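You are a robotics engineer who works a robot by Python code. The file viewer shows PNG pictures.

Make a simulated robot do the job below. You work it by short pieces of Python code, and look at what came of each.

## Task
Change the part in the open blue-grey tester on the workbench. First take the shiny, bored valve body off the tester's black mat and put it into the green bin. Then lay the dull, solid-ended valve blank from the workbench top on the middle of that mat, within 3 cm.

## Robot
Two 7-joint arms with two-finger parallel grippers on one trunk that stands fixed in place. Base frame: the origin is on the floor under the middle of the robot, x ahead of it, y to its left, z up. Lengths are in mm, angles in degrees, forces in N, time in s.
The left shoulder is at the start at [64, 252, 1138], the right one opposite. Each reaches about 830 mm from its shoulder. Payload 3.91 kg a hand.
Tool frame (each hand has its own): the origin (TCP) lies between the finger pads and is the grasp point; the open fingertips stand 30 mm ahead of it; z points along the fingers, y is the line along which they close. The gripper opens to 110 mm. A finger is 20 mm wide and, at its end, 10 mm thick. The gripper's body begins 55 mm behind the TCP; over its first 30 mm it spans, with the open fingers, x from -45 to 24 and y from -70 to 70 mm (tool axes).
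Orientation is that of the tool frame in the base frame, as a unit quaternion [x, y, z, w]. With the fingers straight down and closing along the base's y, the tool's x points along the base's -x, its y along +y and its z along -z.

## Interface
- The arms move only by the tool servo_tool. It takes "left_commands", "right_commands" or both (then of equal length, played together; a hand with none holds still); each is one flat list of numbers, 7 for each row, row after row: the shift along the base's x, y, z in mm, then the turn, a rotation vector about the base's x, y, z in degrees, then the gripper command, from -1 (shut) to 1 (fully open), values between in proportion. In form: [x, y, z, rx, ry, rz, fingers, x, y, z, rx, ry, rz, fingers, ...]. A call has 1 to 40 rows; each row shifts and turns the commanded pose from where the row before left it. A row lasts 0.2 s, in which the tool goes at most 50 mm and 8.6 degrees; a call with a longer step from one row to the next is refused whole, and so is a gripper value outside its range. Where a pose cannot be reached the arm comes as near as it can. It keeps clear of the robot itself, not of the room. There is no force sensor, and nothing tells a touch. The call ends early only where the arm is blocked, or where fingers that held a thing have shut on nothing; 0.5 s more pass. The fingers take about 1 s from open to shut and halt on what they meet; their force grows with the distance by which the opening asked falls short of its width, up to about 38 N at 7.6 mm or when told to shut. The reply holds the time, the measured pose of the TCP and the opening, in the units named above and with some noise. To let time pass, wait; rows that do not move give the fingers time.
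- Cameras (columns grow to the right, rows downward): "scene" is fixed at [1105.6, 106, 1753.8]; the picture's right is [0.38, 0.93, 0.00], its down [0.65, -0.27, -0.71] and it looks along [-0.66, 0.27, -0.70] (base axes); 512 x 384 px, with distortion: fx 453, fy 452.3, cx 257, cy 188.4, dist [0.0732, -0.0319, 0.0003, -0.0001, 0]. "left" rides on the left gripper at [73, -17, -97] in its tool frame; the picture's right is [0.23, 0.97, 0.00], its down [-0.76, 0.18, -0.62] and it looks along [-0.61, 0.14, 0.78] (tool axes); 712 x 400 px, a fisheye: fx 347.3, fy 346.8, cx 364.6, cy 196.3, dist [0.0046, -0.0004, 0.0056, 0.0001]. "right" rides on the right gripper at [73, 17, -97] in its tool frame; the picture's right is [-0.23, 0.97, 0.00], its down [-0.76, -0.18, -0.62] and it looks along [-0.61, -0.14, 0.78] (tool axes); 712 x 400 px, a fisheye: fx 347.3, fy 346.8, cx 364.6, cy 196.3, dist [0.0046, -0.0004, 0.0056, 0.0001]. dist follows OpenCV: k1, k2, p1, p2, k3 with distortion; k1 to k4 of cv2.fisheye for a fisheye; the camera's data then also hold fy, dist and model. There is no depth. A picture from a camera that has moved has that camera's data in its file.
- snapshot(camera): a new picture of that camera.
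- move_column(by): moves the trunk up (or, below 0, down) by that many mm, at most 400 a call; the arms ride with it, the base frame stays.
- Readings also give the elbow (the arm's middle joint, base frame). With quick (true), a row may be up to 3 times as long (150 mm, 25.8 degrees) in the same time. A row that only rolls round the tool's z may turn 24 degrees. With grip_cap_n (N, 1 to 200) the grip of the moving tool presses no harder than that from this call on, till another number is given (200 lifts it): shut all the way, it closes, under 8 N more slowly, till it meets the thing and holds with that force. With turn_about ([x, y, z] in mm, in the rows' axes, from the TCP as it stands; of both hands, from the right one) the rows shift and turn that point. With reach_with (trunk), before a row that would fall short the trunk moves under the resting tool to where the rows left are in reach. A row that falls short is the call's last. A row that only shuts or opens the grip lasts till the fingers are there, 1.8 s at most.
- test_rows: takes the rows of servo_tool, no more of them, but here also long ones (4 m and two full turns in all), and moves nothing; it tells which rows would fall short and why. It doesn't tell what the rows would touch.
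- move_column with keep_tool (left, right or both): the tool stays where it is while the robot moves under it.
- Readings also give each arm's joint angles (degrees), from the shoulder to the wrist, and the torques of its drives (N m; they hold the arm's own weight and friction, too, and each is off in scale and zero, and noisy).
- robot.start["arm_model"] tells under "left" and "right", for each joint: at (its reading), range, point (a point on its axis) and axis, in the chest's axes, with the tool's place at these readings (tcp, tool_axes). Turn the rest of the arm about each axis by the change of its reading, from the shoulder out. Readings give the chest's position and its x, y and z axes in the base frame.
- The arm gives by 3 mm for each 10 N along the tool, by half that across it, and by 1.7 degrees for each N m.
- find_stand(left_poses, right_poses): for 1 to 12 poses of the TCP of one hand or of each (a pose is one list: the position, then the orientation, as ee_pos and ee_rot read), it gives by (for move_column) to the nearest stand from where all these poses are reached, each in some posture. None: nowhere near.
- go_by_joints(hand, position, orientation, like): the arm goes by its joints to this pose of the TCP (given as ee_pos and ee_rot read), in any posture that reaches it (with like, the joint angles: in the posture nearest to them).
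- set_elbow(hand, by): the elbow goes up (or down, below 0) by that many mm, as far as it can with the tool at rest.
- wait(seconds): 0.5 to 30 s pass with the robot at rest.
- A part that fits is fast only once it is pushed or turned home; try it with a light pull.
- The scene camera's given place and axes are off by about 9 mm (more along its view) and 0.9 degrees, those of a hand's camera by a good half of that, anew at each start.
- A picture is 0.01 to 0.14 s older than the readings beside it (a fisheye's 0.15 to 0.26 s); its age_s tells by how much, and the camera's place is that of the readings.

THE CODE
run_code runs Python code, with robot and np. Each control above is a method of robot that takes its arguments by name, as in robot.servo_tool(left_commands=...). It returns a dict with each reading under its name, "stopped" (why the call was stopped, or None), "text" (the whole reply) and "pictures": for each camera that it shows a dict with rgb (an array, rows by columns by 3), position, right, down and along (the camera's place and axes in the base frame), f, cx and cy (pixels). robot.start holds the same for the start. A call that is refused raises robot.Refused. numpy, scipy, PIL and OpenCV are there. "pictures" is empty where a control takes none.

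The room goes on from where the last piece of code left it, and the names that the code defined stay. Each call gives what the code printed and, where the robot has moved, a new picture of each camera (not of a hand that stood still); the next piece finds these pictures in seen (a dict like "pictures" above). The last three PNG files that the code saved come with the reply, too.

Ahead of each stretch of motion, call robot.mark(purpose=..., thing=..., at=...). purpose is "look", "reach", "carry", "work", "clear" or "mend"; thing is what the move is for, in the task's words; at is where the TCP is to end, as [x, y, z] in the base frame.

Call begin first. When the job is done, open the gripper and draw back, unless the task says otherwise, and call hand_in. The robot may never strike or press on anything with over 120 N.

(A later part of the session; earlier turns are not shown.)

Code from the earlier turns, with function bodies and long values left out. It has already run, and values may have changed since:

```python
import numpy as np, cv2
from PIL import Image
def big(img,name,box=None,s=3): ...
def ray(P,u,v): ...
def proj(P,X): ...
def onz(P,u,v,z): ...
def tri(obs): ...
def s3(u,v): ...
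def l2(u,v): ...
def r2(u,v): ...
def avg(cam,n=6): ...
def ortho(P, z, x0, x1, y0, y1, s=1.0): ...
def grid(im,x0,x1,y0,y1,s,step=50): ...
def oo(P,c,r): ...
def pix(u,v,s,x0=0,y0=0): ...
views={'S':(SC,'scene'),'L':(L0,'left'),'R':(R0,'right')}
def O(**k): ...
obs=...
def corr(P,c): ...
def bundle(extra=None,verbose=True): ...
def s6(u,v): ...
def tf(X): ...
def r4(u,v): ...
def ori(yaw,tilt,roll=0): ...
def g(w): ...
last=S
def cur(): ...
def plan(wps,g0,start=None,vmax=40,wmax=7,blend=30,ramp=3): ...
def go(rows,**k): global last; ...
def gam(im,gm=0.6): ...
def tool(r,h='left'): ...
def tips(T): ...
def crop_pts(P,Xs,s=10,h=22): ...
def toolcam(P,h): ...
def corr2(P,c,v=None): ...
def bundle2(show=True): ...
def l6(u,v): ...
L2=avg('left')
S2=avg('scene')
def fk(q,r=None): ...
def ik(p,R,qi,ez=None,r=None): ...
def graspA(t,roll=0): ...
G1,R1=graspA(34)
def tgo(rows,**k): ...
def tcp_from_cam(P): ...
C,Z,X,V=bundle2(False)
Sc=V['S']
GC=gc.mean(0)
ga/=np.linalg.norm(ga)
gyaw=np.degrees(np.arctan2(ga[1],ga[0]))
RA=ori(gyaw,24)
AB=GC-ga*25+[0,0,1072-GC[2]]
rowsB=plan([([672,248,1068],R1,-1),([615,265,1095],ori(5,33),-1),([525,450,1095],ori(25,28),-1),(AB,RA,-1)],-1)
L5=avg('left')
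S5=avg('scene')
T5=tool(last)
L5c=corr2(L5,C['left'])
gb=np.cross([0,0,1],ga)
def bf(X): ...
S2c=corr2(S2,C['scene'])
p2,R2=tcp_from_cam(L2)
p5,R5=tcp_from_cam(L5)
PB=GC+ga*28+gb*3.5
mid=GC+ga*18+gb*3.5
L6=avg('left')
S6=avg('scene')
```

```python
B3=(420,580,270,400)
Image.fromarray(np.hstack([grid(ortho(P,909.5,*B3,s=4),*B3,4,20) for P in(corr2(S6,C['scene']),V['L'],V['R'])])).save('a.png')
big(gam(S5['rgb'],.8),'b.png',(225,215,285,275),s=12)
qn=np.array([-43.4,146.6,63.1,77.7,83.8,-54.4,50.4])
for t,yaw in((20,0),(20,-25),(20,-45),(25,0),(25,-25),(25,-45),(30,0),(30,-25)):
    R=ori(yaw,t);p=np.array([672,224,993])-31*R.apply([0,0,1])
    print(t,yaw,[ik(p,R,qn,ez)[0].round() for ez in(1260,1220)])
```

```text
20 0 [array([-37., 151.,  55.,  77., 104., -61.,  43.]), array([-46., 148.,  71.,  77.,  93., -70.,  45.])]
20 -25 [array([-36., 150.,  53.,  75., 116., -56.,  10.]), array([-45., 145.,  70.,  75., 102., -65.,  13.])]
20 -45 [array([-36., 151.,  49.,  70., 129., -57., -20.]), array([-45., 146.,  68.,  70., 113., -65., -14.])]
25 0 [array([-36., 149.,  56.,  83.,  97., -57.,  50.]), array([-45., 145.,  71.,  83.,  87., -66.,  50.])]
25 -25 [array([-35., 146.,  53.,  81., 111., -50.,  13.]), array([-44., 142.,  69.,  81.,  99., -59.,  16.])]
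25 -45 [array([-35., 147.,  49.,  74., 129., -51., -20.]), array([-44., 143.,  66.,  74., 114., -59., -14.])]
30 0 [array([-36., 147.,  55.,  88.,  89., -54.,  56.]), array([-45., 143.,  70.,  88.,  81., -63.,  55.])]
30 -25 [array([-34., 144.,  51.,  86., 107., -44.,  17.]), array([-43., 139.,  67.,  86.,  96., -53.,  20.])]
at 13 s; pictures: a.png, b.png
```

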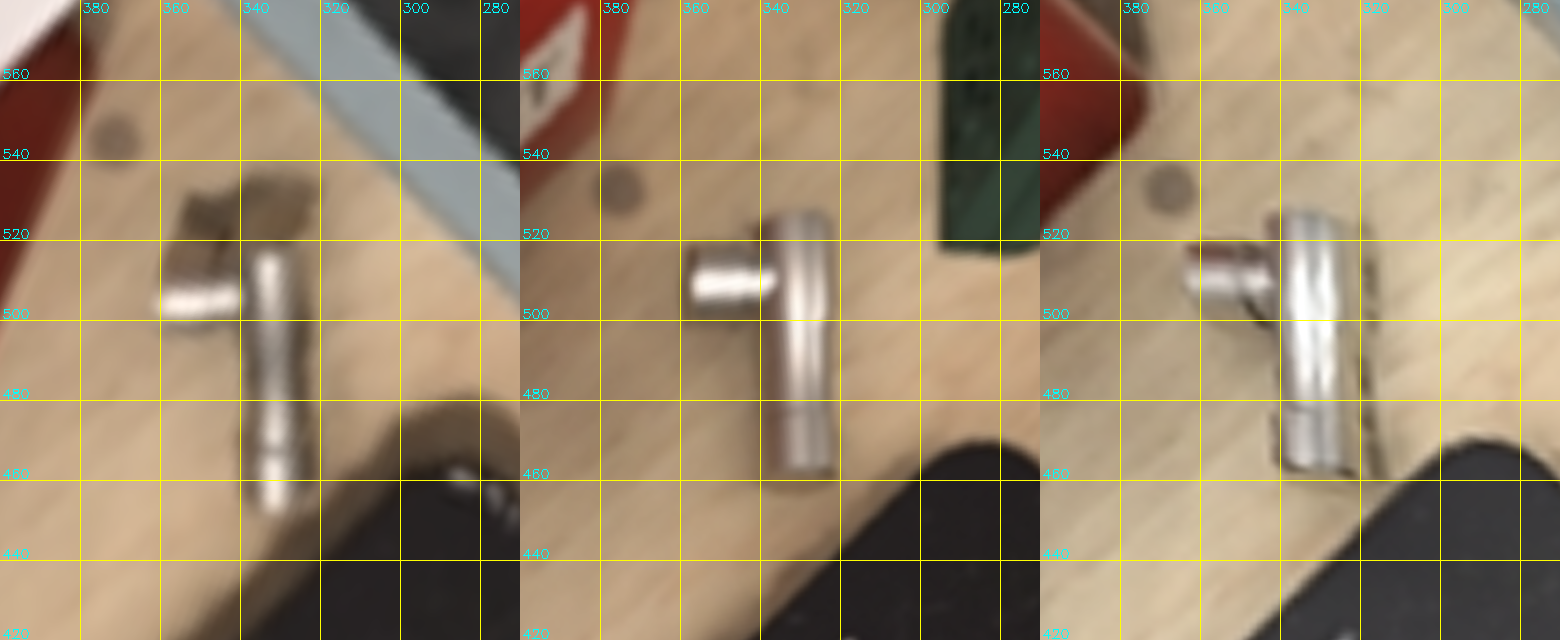

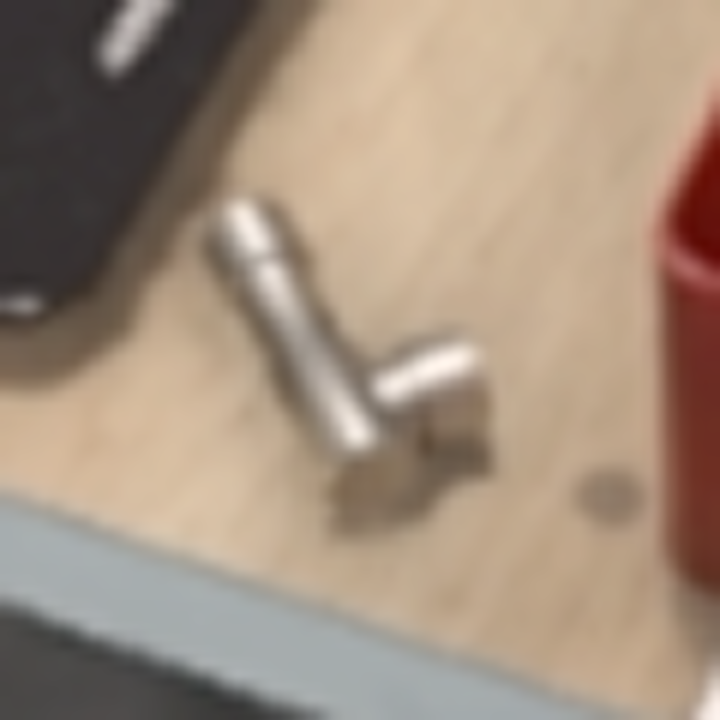

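```python
UP=GC-ga*15+gb*2;UP[2]=1058
robot.mark(purpose="clear",thing="shiny, bored valve body",at=[float(x) for x in UP])
tgo([0,0,0,0,0,0,g(58)]+plan([(mid,RA,g(58)),(UP,RA,g(58))],g(58),vmax=36,ramp=2))
L7=avg('left',3);big(gam(L7['rgb']),'a.png',s=2)
```

```text
t: 14.0
left_ee_pos: [519.4, 758.0, 958.2]
left_ee_rot: [-0.396, 0.894, 0.087, 0.192]
left_gripper_width: 57.9
left_joint angles: [-40.1, 110.2, 49.2, 51.8, 95.9, -58.8, 29.7]
left_joint torques: [13.58, 7.46, 5.19, -2.0, -0.18, 0.35, -0.04]
left_elbow: [196.6, 555.1, 1176.6]
right_ee_pos: [365.6, 24.2, 1277.6]
right_ee_rot: [0.0, 1.0, 0.0, 0.0]
right_gripper_width: 110.0
right_joint angles: [148.4, 4.0, -68.3, 81.2, -59.1, 115.1, -89.5]
right_joint torques: [14.42, 2.36, 6.36, -3.04, 0.02, 0.05, -0.01]
right_elbow: [342.0, -247.6, 1321.9]
left joints allow a turn about the tool's z of: [200.0, -140.0]
trunk travel left (down, up): [-402.0, 113.0]
chest position: [45.7, -0.3, 1146.7]
chest axes: [[0.8936, -0.0001, -0.4489], [0.0, 1.0, -0.0003], [0.4489, 0.0003, 0.8936]]
stopped in row 4 (right hand): the arm was blocked (arm near the robot's body); the commanded pose is now the measured one
at 14 s; pictures: scene, left, a.png
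```

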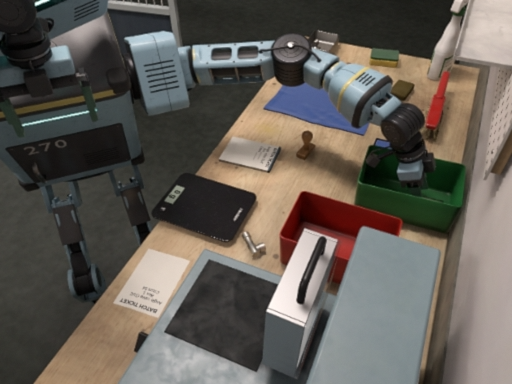

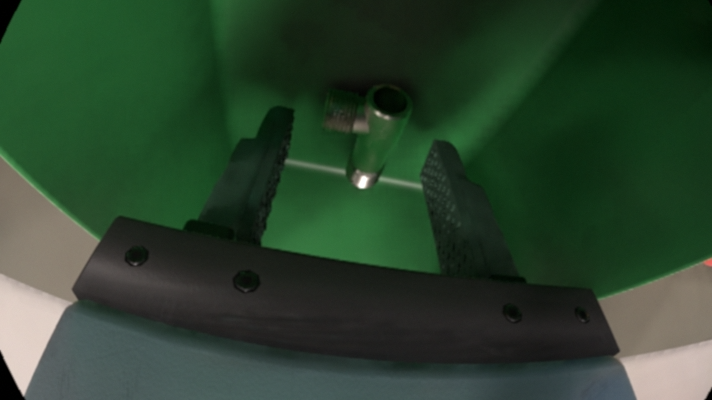

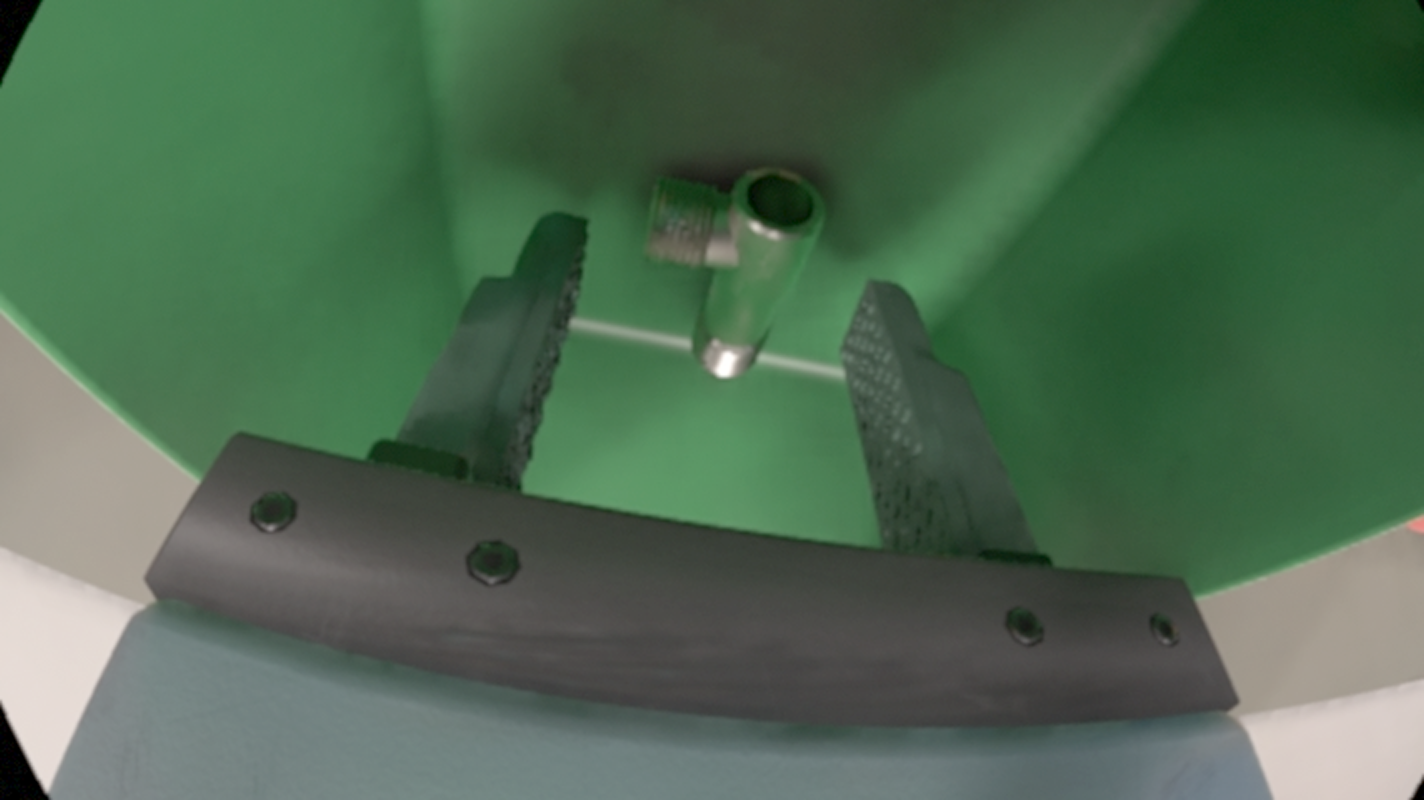

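```python
for d in([35,-20,-40],[40,0,-30],[30,-30,-50]):
    rr=[];[rr.extend([d[0]*k,d[1]*k,d[2]*k,0,0,0,1]) for k in(.25,.5,.25)]
    print(d,robot.test_rows(right_commands=rr)['text'])
Sx=avg('scene',4);big(gam(Sx['rgb'],.7),'a.png',(0,0,200,150),s=6)
Rx=avg('right',2);big(Rx['rgb'],'b.png',s=2)
```

```text
[35, -20, -40] every row is in reach
[40, 0, -30] every row is in reach
[30, -30, -50] every row is in reach
at 14 s; pictures: scene, a.png, b.png
```

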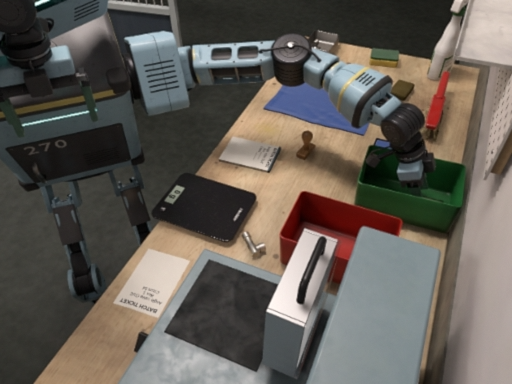

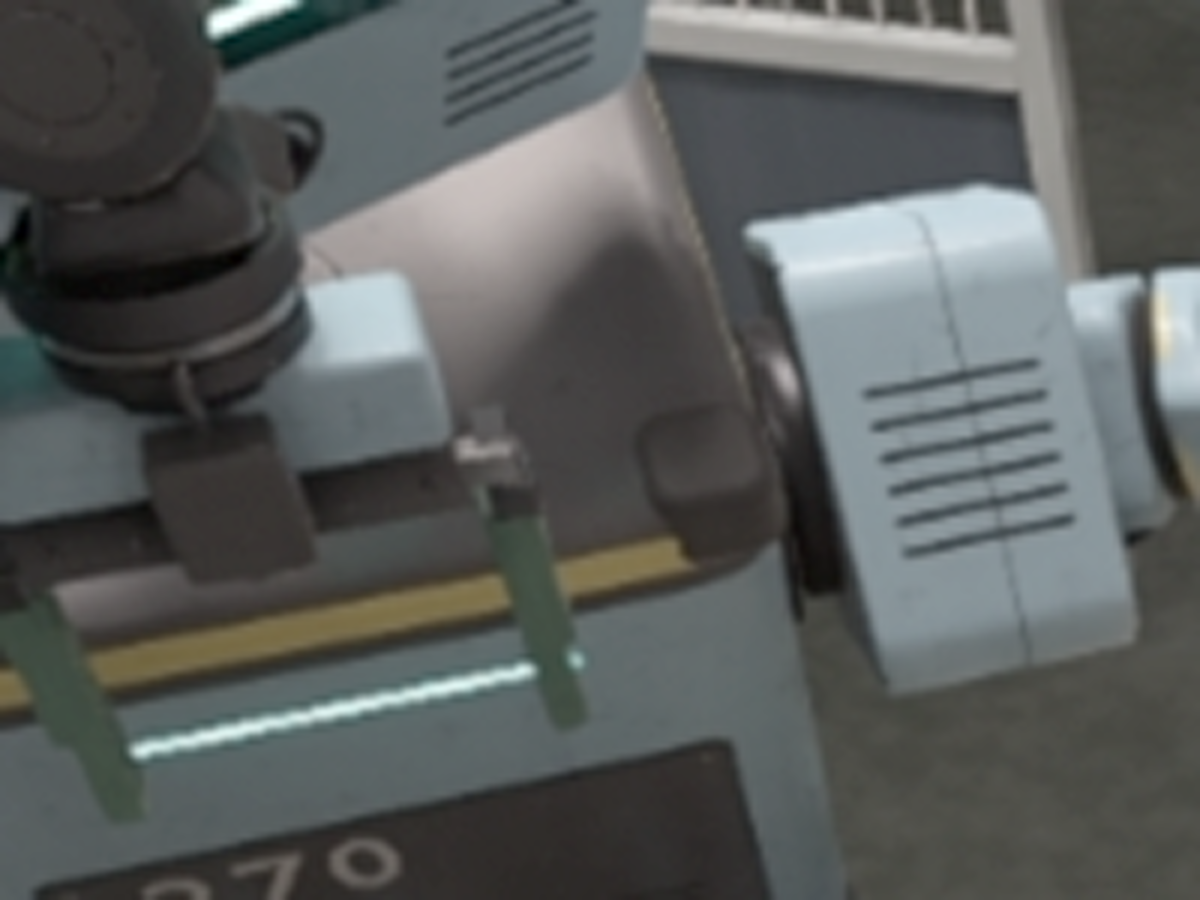

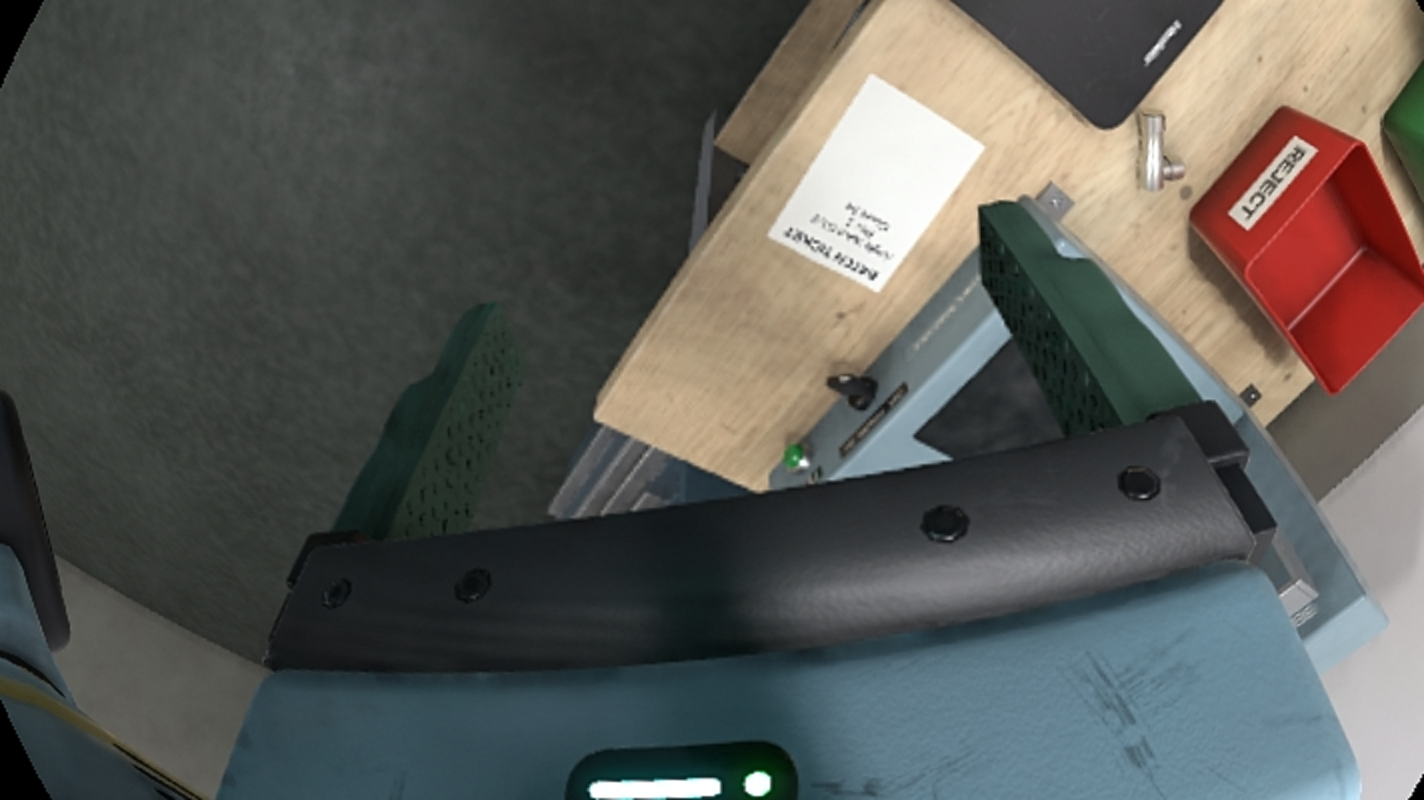

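```python
d=np.array([45,-10,-30.]);rr=[]
for k in(.25,.5,.25):rr+=[float(x) for x in d*k]+[0,0,0,1]
robot.mark(purpose="mend",thing="idle right hand, away from the robot's body",at=[float(x) for x in np.array(last['right_ee_pos'])+d])
last=robot.servo_tool(right_commands=rr);print(last['text'])
if not last['stopped']:
    robot.mark(purpose="clear",thing="shiny, bored valve body",at=[float(x) for x in UP])
    tgo(plan([(mid,RA,g(58)),(UP,RA,g(58))],g(58),vmax=36,ramp=2))
```

```text
t: 15.0
left_ee_pos: [518.4, 756.8, 957.9]
left_ee_rot: [-0.397, 0.893, 0.087, 0.193]
left_gripper_width: 57.9
left_joint angles: [-40.0, 110.1, 49.2, 51.8, 95.9, -58.8, 29.7]
left_joint torques: [12.79, 8.5, 5.33, -2.78, -0.17, 0.41, -0.01]
left_elbow: [196.6, 555.1, 1176.6]
right_ee_pos: [409.4, 14.8, 1246.2]
right_ee_rot: [0.0, 1.0, 0.0, 0.0]
right_gripper_width: 110.0
right_joint angles: [149.2, 6.9, -78.4, 79.7, -59.2, 109.0, -98.5]
right_joint torques: [14.66, 1.59, 5.9, -3.14, -0.08, -0.14, 0.03]
right_elbow: [341.8, -261.0, 1321.2]
right joints allow a turn about the tool's z of: [280.0, -70.0]
trunk travel left (down, up): [-402.0, 113.0]
chest position: [45.3, -0.6, 1146.4]
chest axes: [[0.8936, 0.0, -0.4489], [0.0, 1.0, 0.0], [0.4489, 0.0, 0.8936]]
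t: 16.5
left_ee_pos: [489.3, 728.1, 1060.8]
left_ee_rot: [-0.394, 0.896, 0.083, 0.19]
left_gripper_width: 57.9
left_joint angles: [-18.6, 103.5, 49.2, 66.1, 84.1, -76.7, 34.6]
left_joint torques: [10.76, 14.67, 6.56, -0.61, -0.13, 0.41, -0.07]
left_elbow: [148.1, 569.6, 1192.4]
right_ee_pos: [409.0, 14.9, 1246.1]
right_ee_rot: [0.0, 1.0, 0.0, 0.0]
right_gripper_width: 110.0
right_joint angles: [149.2, 6.9, -78.3, 79.8, -59.2, 109.0, -98.5]
right_joint torques: [14.97, 3.4, 6.76, -2.8, -0.03, 0.03, 0.05]
right_elbow: [341.8, -261.0, 1321.2]
left joints allow a turn about the tool's z of: [200.0, -130.0]
trunk travel left (down, up): [-402.0, 113.0]
chest position: [45.4, -0.7, 1146.4]
chest axes: [[0.8935, 0.0, -0.449], [0.0, 1.0, 0.0], [0.449, 0.0, 0.8935]]
at 16 s; pictures: scene, right, left
```

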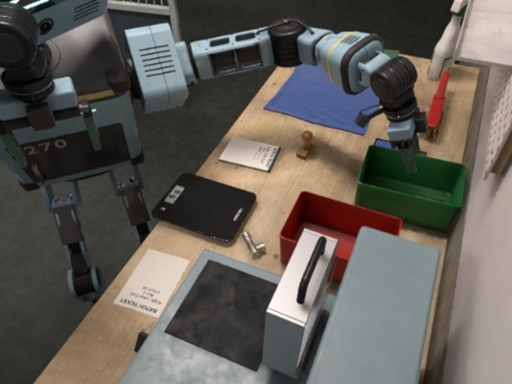

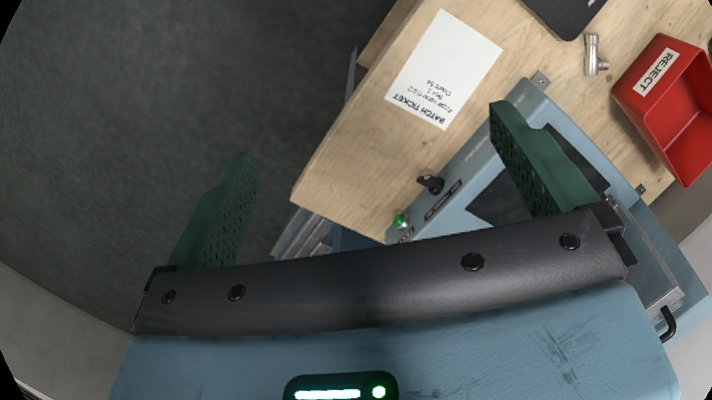

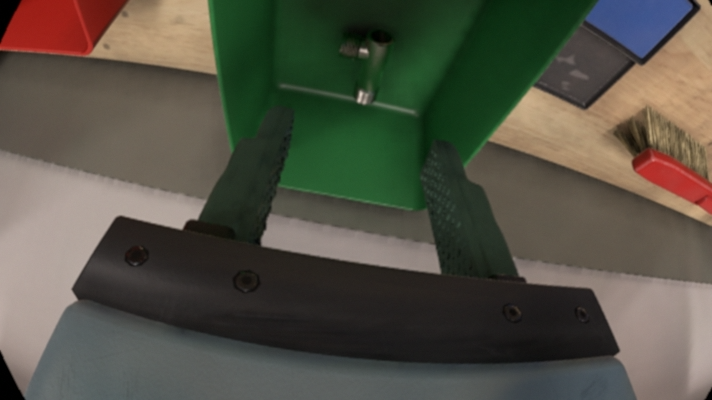

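```python
R2=ori(1.5,28);z2=R2.apply([0,0,1])
tip2=np.array([510.5,340.5,899.5+2.8+10*np.sin(np.radians(28))]);G2=tip2-31*z2;PRE2=G2-70*z2
w=[([430,455,1062],ori(14,27),g(58)),([445,350,1030],R2,g(58)),(PRE2,R2,g(58))]
print(G2,PRE2,robot.test_rows(left_commands=plan(w+[(G2,R2,g(58))],g(58)))['text'])
robot.mark(purpose="reach",thing="dull, solid-ended valve blank",at=[float(x) for x in G2])
tgo(plan(w,g(58)))
L8=avg('left');S8=avg('scene');T8=tool(last);p8,R8=tcp_from_cam(L8);print(p8)
L8c=corr2(L8,C['left'])
big(gam(L8['rgb'],.8),'a.png',s=2)
Image.fromarray(grid(ortho(L8c,909.5,*B3,s=5),*B3,5,20)).save('b.png')
```

```text
[495.95 340.12 934.37] [463.1  339.26 996.17] every row is in reach
t: 19.4
left_ee_pos: [466.6, 338.2, 993.1]
left_ee_rot: [-0.013, 0.97, 0.005, 0.243]
left_gripper_width: 57.9
left_joint angles: [-22.4, 108.4, 48.4, 130.0, 72.9, -66.0, 62.1]
left_joint torques: [10.87, 7.37, 6.88, -0.81, -0.26, 0.22, 0.02]
left_elbow: [170.6, 559.7, 1205.0]
right_ee_pos: [409.0, 14.9, 1246.2]
right_ee_rot: [0.0, 1.0, 0.0, 0.0]
right_gripper_width: 110.0
right_joint angles: [149.2, 6.9, -78.3, 79.8, -59.2, 108.9, -98.4]
right_joint torques: [14.77, 2.61, 6.56, -2.73, 0.05, -0.02, 0.0]
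right_elbow: [341.8, -261.0, 1321.2]
left joints allow a turn about the tool's z of: [240.0, -110.0]
trunk travel left (down, up): [-402.0, 113.0]
chest position: [45.2, -0.6, 1146.7]
chest axes: [[0.8938, 0.0, -0.4485], [0.0, 1.0, 0.0], [0.4485, 0.0, 0.8938]]
[466.9  337.64 993.46]
at 19 s; pictures: scene, left, a.png, b.png
```

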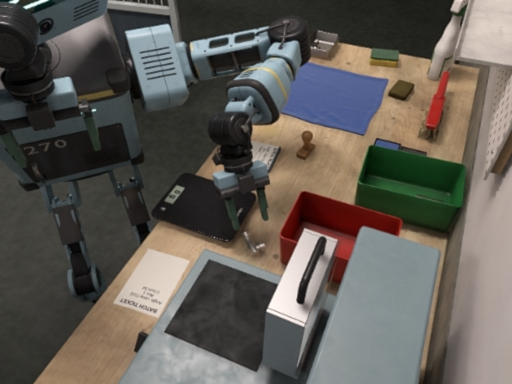

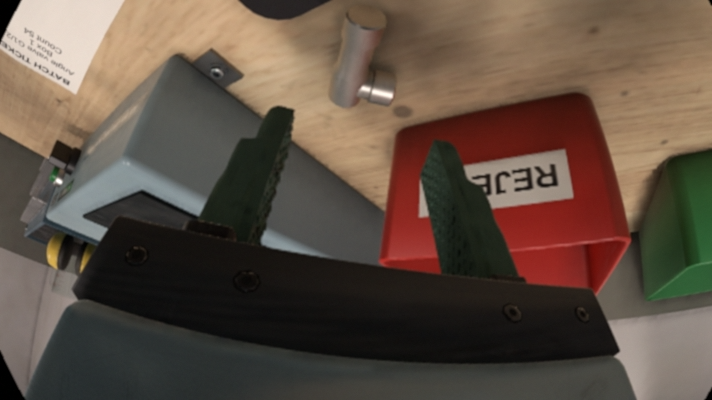

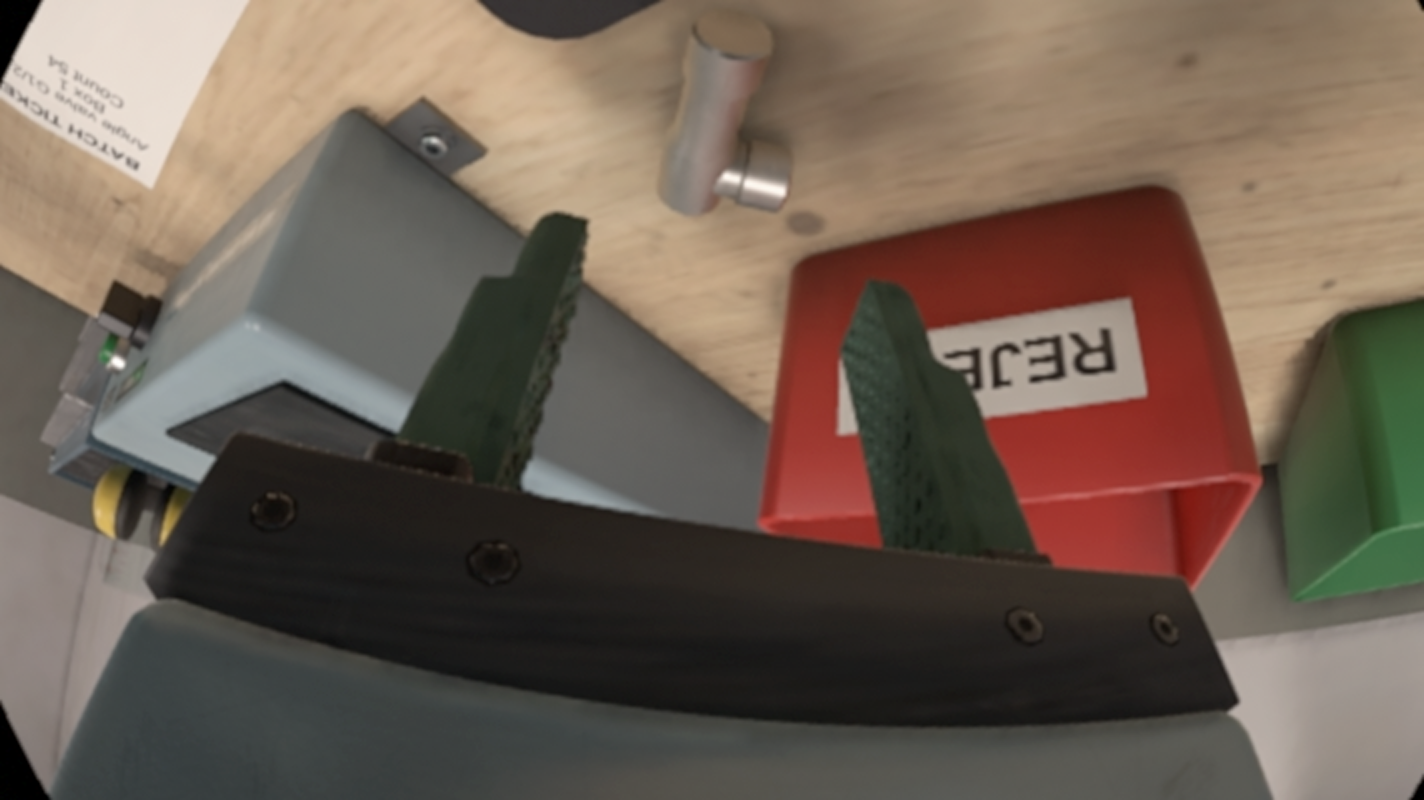

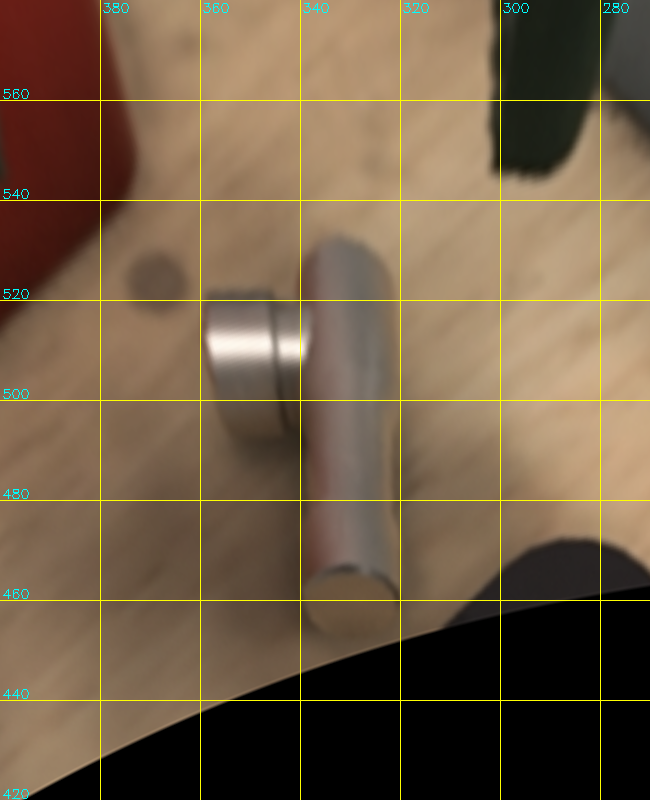

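```python
R2=ori(1,28);z2=R2.apply([0,0,1]);tip2=np.array([509.5,339.2,906.8]);G2=tip2-31*z2
robot.mark(purpose="reach",thing="dull, solid-ended valve blank",at=[float(x) for x in G2])
tgo(plan([(G2,R2,g(58))],g(58),start=((T8[0]+p8)/2,T8[1]),vmax=20))
L9=avg('left');S9=avg('scene');T9=tool(last);p9,R9=tcp_from_cam(L9);print(G2,p9)
L9c=corr2(L9,C['left'])
big(gam(L9['rgb'],.8),'a.png',s=2);big(gam(S9['rgb'],.8),'b.png',(180,150,340,300),s=6)
```

```text
t: 20.9
left_ee_pos: [494.6, 338.4, 935.2]
left_ee_rot: [-0.008, 0.971, 0.001, 0.239]
left_gripper_width: 57.9
left_joint angles: [-30.9, 113.7, 45.0, 123.6, 66.3, -56.2, 64.8]
left_joint torques: [12.69, 5.49, 6.76, -0.4, -0.44, 0.27, -0.02]
left_elbow: [201.9, 549.8, 1204.8]
right_ee_pos: [409.1, 14.9, 1246.2]
right_ee_rot: [0.0, 1.0, 0.0, 0.0]
right_gripper_width: 110.0
right_joint angles: [149.2, 6.9, -78.3, 79.8, -59.2, 108.9, -98.4]
right_joint torques: [14.89, 2.68, 5.87, -2.71, -0.03, -0.05, 0.12]
right_elbow: [341.8, -261.0, 1321.2]
left joints allow a turn about the tool's z of: [260.0, -110.0]
trunk travel left (down, up): [-402.0, 113.0]
chest position: [45.4, -0.6, 1146.7]
chest axes: [[0.8937, 0.0001, -0.4486], [0.0, 1.0, 0.0], [0.4486, 0.0, 0.8937]]
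[494.95 338.95 934.17] [494.69 338.42 936.66]
at 21 s; pictures: scene, left, a.png, b.png
```

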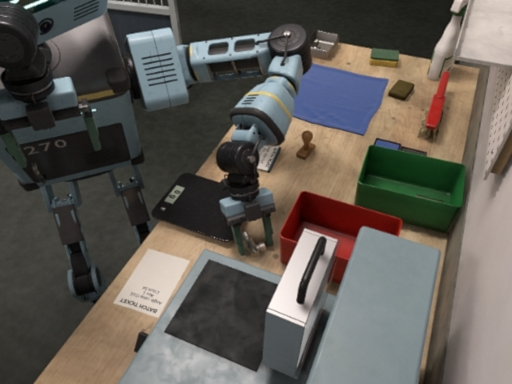

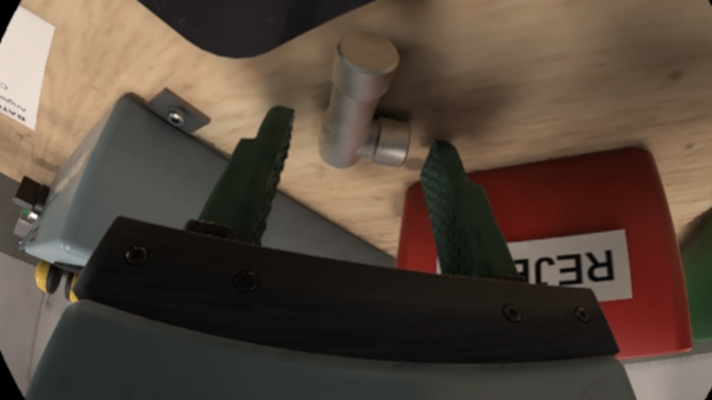

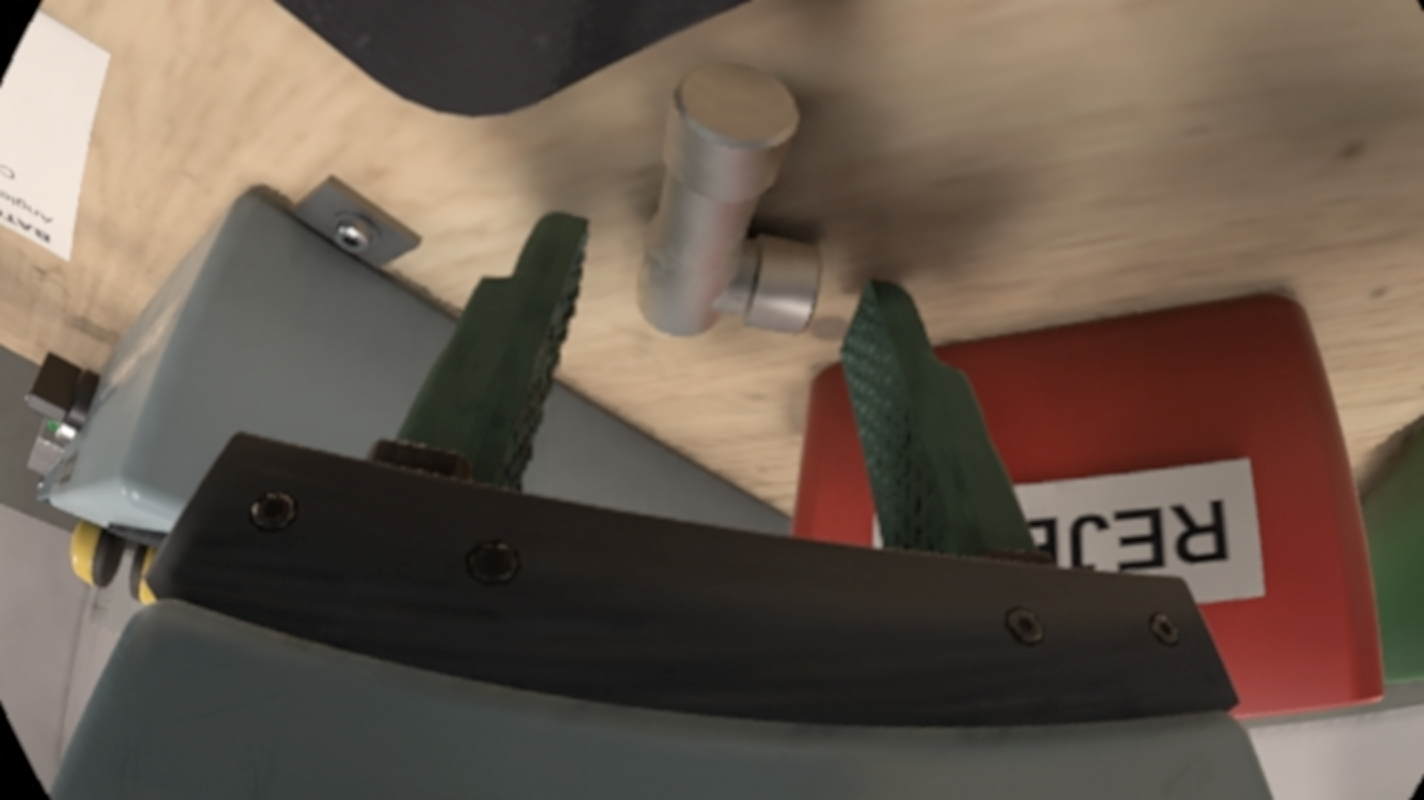

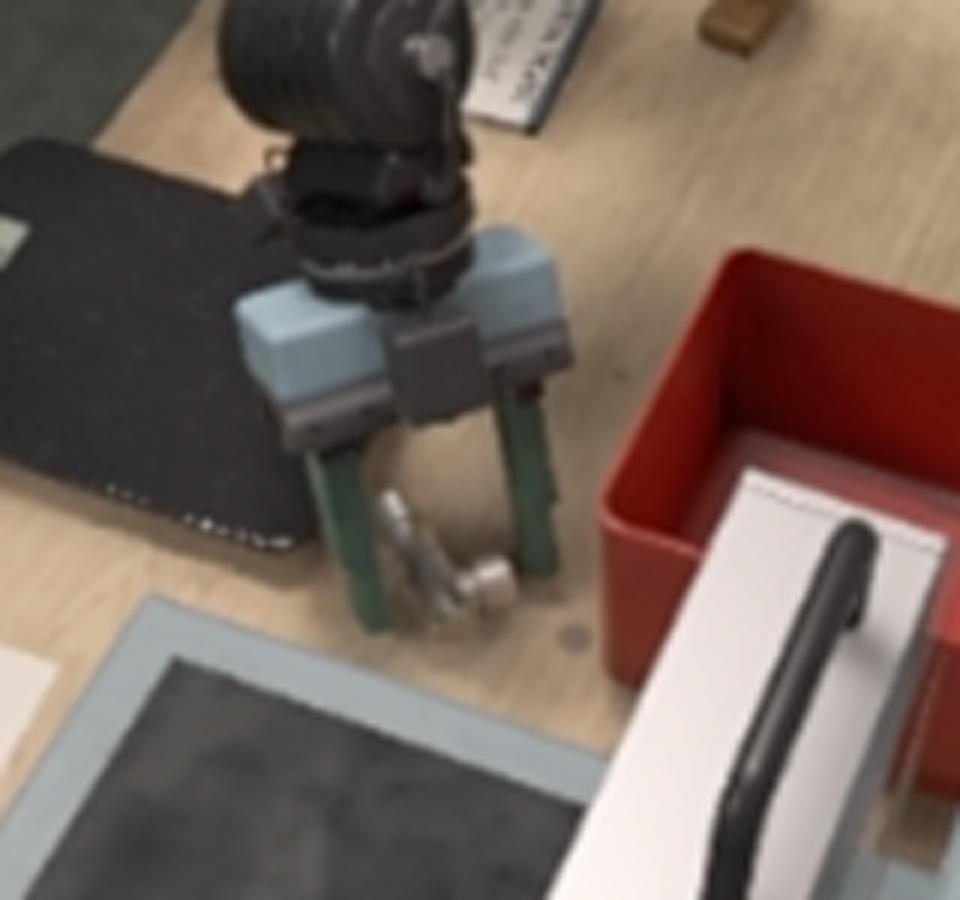

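```python
views['L8']=(L8,'left');views['L9']=(L9,'left')
obs['k1'][1].update(L8=pix(805,223,2),L9=pix(828,328,2))
obs['k2'][1].update(L8=pix(1188,61,2),L9=pix(1353,149,2))
obs['k3'][1].update(L8=pix(1248,187,2),L9=pix(1378,292,2))
obs['k4'][1].update(L8=pix(1328,284,2))
obs['t3'][1].update(L8=pix(152,190,2),L9=pix(69,262,2))
obs['t2'][1].update(L9=pix(110,54,2))
obs['matFL'][1].update(L8=pix(283,380,2));obs['matFR'][1].update(L8=pix(165,432,2))
obs['bend']=(None,dict(L8=pix(732,35,2),L9=pix(737,105,2)))
C,Z,X,V=bundle2(False);Sc=V['S']
pm=(p9+T9[0])/2
print(X['bend'],'stub in tool',R9.inv().apply(X['bend']+[48,28,0]-pm))
MC=np.mean([X[k] for k in('matFL','matFR','matBL','matBR')],0);print(MC)
```

```text
cost 47.63390808854071 134
{'scene': array([ 2.92, -2.39, 13.07, -0.65, -0.55, -0.04,  0.32,  0.1 , -1.45]), 'left': array([ 0.71,  1.49, -1.16, -0.12,  0.24, -0.05,  0.55, -1.29, -0.37]), 'right': array([-0.96,  2.57, -8.43, -0.04, -0.15, -0.23, -0.07,  0.11, -0.05])}
{'L': array([ 0.86,  0.04,  0.51, -0.09,  0.19,  0.05]), 'R': array([ 0.05, -0.11,  0.07,  0.01, -0.02,  0.01]), 'L1': array([ 0.43, -0.89,  0.24,  0.09, -0.08,  0.02]), 'L3': array([-0.28, -1.91,  0.22,  0.14,  0.02,  0.13]), 'L2': array([-0.98,  1.35,  0.32, -0.15, -0.09, -0.13]), 'L8': array([ 0.43,  0.75, -1.72, -0.02,  0.12, -0.04]), 'L9': array([ 0.24,  1.45, -0.63, -0.03, -0.03, -0.04])}
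[-0.45  1.42  1.02 -0.19]
{'b': np.float64(897.4754890791318), 'm': np.float64(985.0554414686767), 'r': np.float64(996.3191819126367)}
[1.44 1.34 1.44]
[459.73 330.26 909.11] stub in tool [ 0.46 19.71 29.93]
[675.43 222.23 985.03]
at 21 s; pictures: none, as the robot has not moved
```

```python
go([0,0.5,-3.5,0,0,0,g(50), 0,0,0,0,0,0,-1])
L10=avg('left',4);T10=tool(last);p10,R10=tcp_from_cam(L10);print(p10)
big(gam(L10['rgb'],.8),'a.png',s=2)
```

```text
t: 21.6
left_ee_pos: [494.4, 340.4, 933.4]
left_ee_rot: [-0.008, 0.971, 0.0, 0.239]
left_gripper_width: 36.1
left_joint angles: [-31.1, 113.7, 44.9, 123.4, 66.0, -55.8, 64.8]
left_joint torques: [11.46, 5.41, 5.86, -0.13, -0.23, 0.1, 0.04]
left_elbow: [206.5, 549.0, 1203.9]
right_ee_pos: [409.2, 15.4, 1246.2]
right_ee_rot: [0.0, 1.0, 0.0, 0.0]
right_gripper_width: 110.0
right_joint angles: [149.1, 6.9, -78.3, 79.9, -59.2, 108.9, -98.4]
right_joint torques: [14.33, 2.53, 6.4, -2.98, -0.03, 0.01, 0.04]
right_elbow: [341.8, -261.0, 1321.2]
left joints allow a turn about the tool's z of: [260.0, -110.0]
trunk travel left (down, up): [-402.0, 113.0]
chest position: [45.0, 0.7, 1146.8]
chest axes: [[0.8939, 0.0001, -0.4483], [0.0, 1.0, 0.0001], [0.4483, -0.0001, 0.8939]]
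[495.32 339.01 934.6 ]
at 22 s; pictures: scene, left, a.png
```

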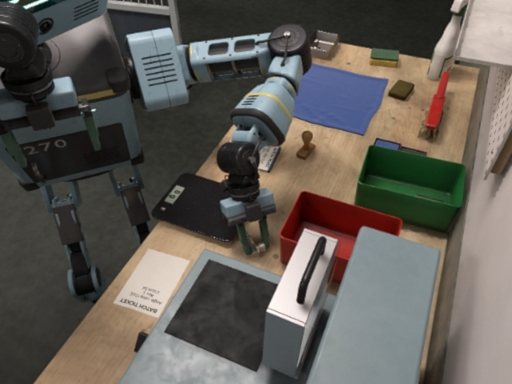

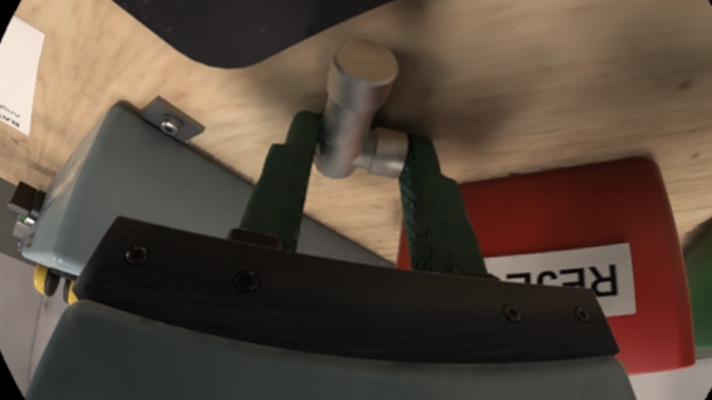

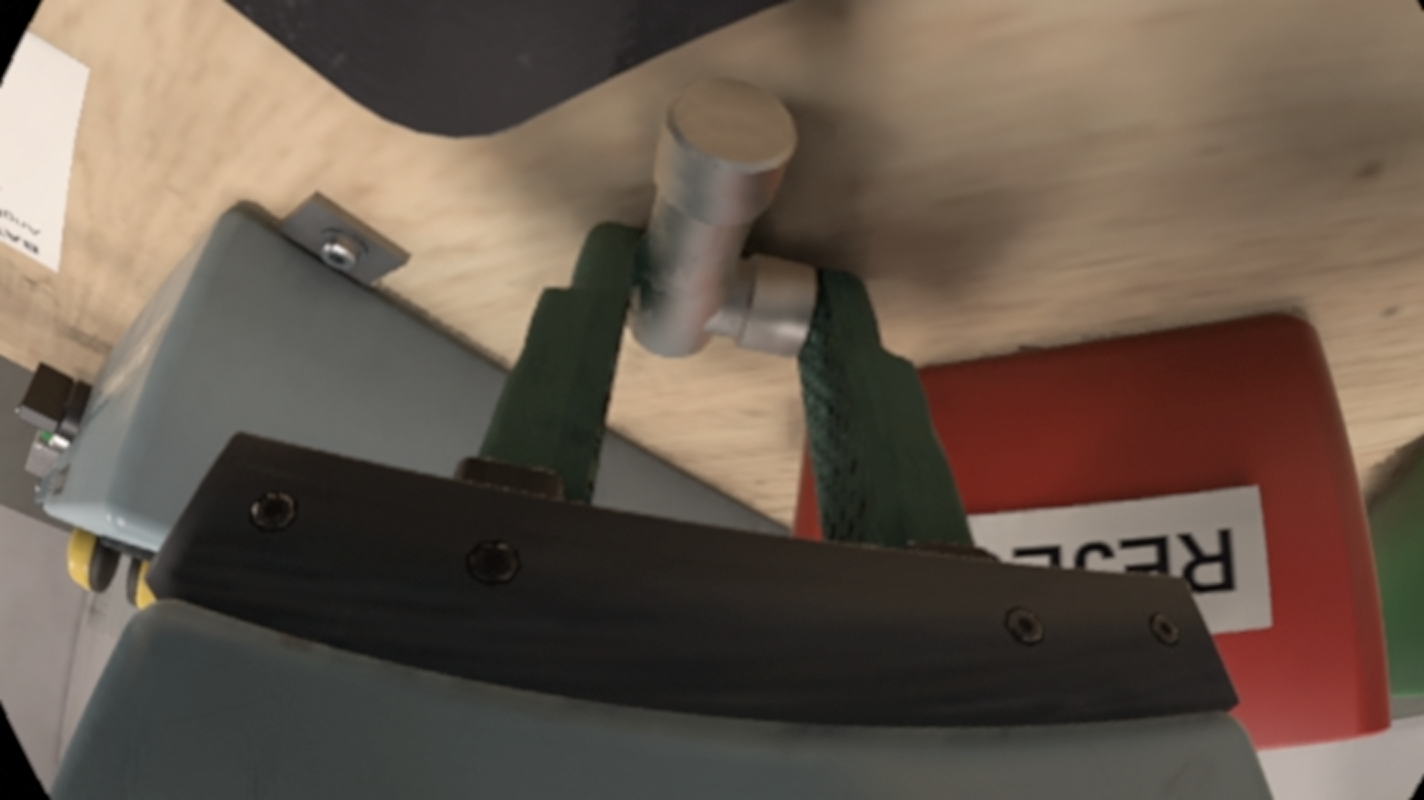

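```python
R3=ori(-25,28);P3=np.array([MC[0]+1.7,MC[1]+3.6,1022.0])
w=[([492,336,1035],R2,-1),([560,295,1062],ori(-10,28),-1),([P3[0]-8,P3[1]+4,1058],R3,-1),(P3,R3,-1)]
robot.mark(purpose="carry",thing="dull, solid-ended valve blank to the middle of the black mat",at=[float(x) for x in P3])
tgo(plan(w,-1,start=((p10+T10[0])/2,T10[1]),vmax=30,blend=25,ramp=4))
L11=avg('left');S11=avg('scene');T11=tool(last);p11,R11=tcp_from_cam(L11);print(P3,p11)
big(gam(L11['rgb'],.6),'a.png',s=2);big(gam(S11['rgb'],.7),'b.png',(160,180,360,384),s=5)
```

```text
t: 24.9
left_ee_pos: [677.9, 227.6, 1022.9]
left_ee_rot: [0.209, 0.947, -0.054, 0.238]
left_gripper_width: 36.1
left_joint angles: [-41.5, 144.8, 62.0, 77.7, 104.2, -52.2, 14.1]
left_joint torques: [16.91, 3.64, 5.67, -1.54, 0.17, 0.41, -0.01]
left_elbow: [336.3, 421.9, 1236.8]
right_ee_pos: [408.7, 15.6, 1246.5]
right_ee_rot: [0.0, 1.0, 0.0, 0.0]
right_gripper_width: 110.0
right_joint angles: [149.1, 6.9, -78.3, 79.9, -59.3, 108.9, -98.4]
right_joint torques: [14.02, 2.73, 6.14, -2.56, -0.05, -0.12, 0.02]
right_elbow: [341.8, -261.0, 1321.2]
left joints allow a turn about the tool's z of: [180.0, -160.0]
trunk travel left (down, up): [-402.0, 113.0]
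chest position: [44.6, 0.8, 1147.3]
chest axes: [[0.8944, 0.0, -0.4474], [0.0, 1.0, 0.0], [0.4474, 0.0, 0.8944]]
[ 677.13  225.83 1022.  ] [ 676.97  225.36 1022.84]
at 25 s; pictures: scene, left, a.png, b.png
```

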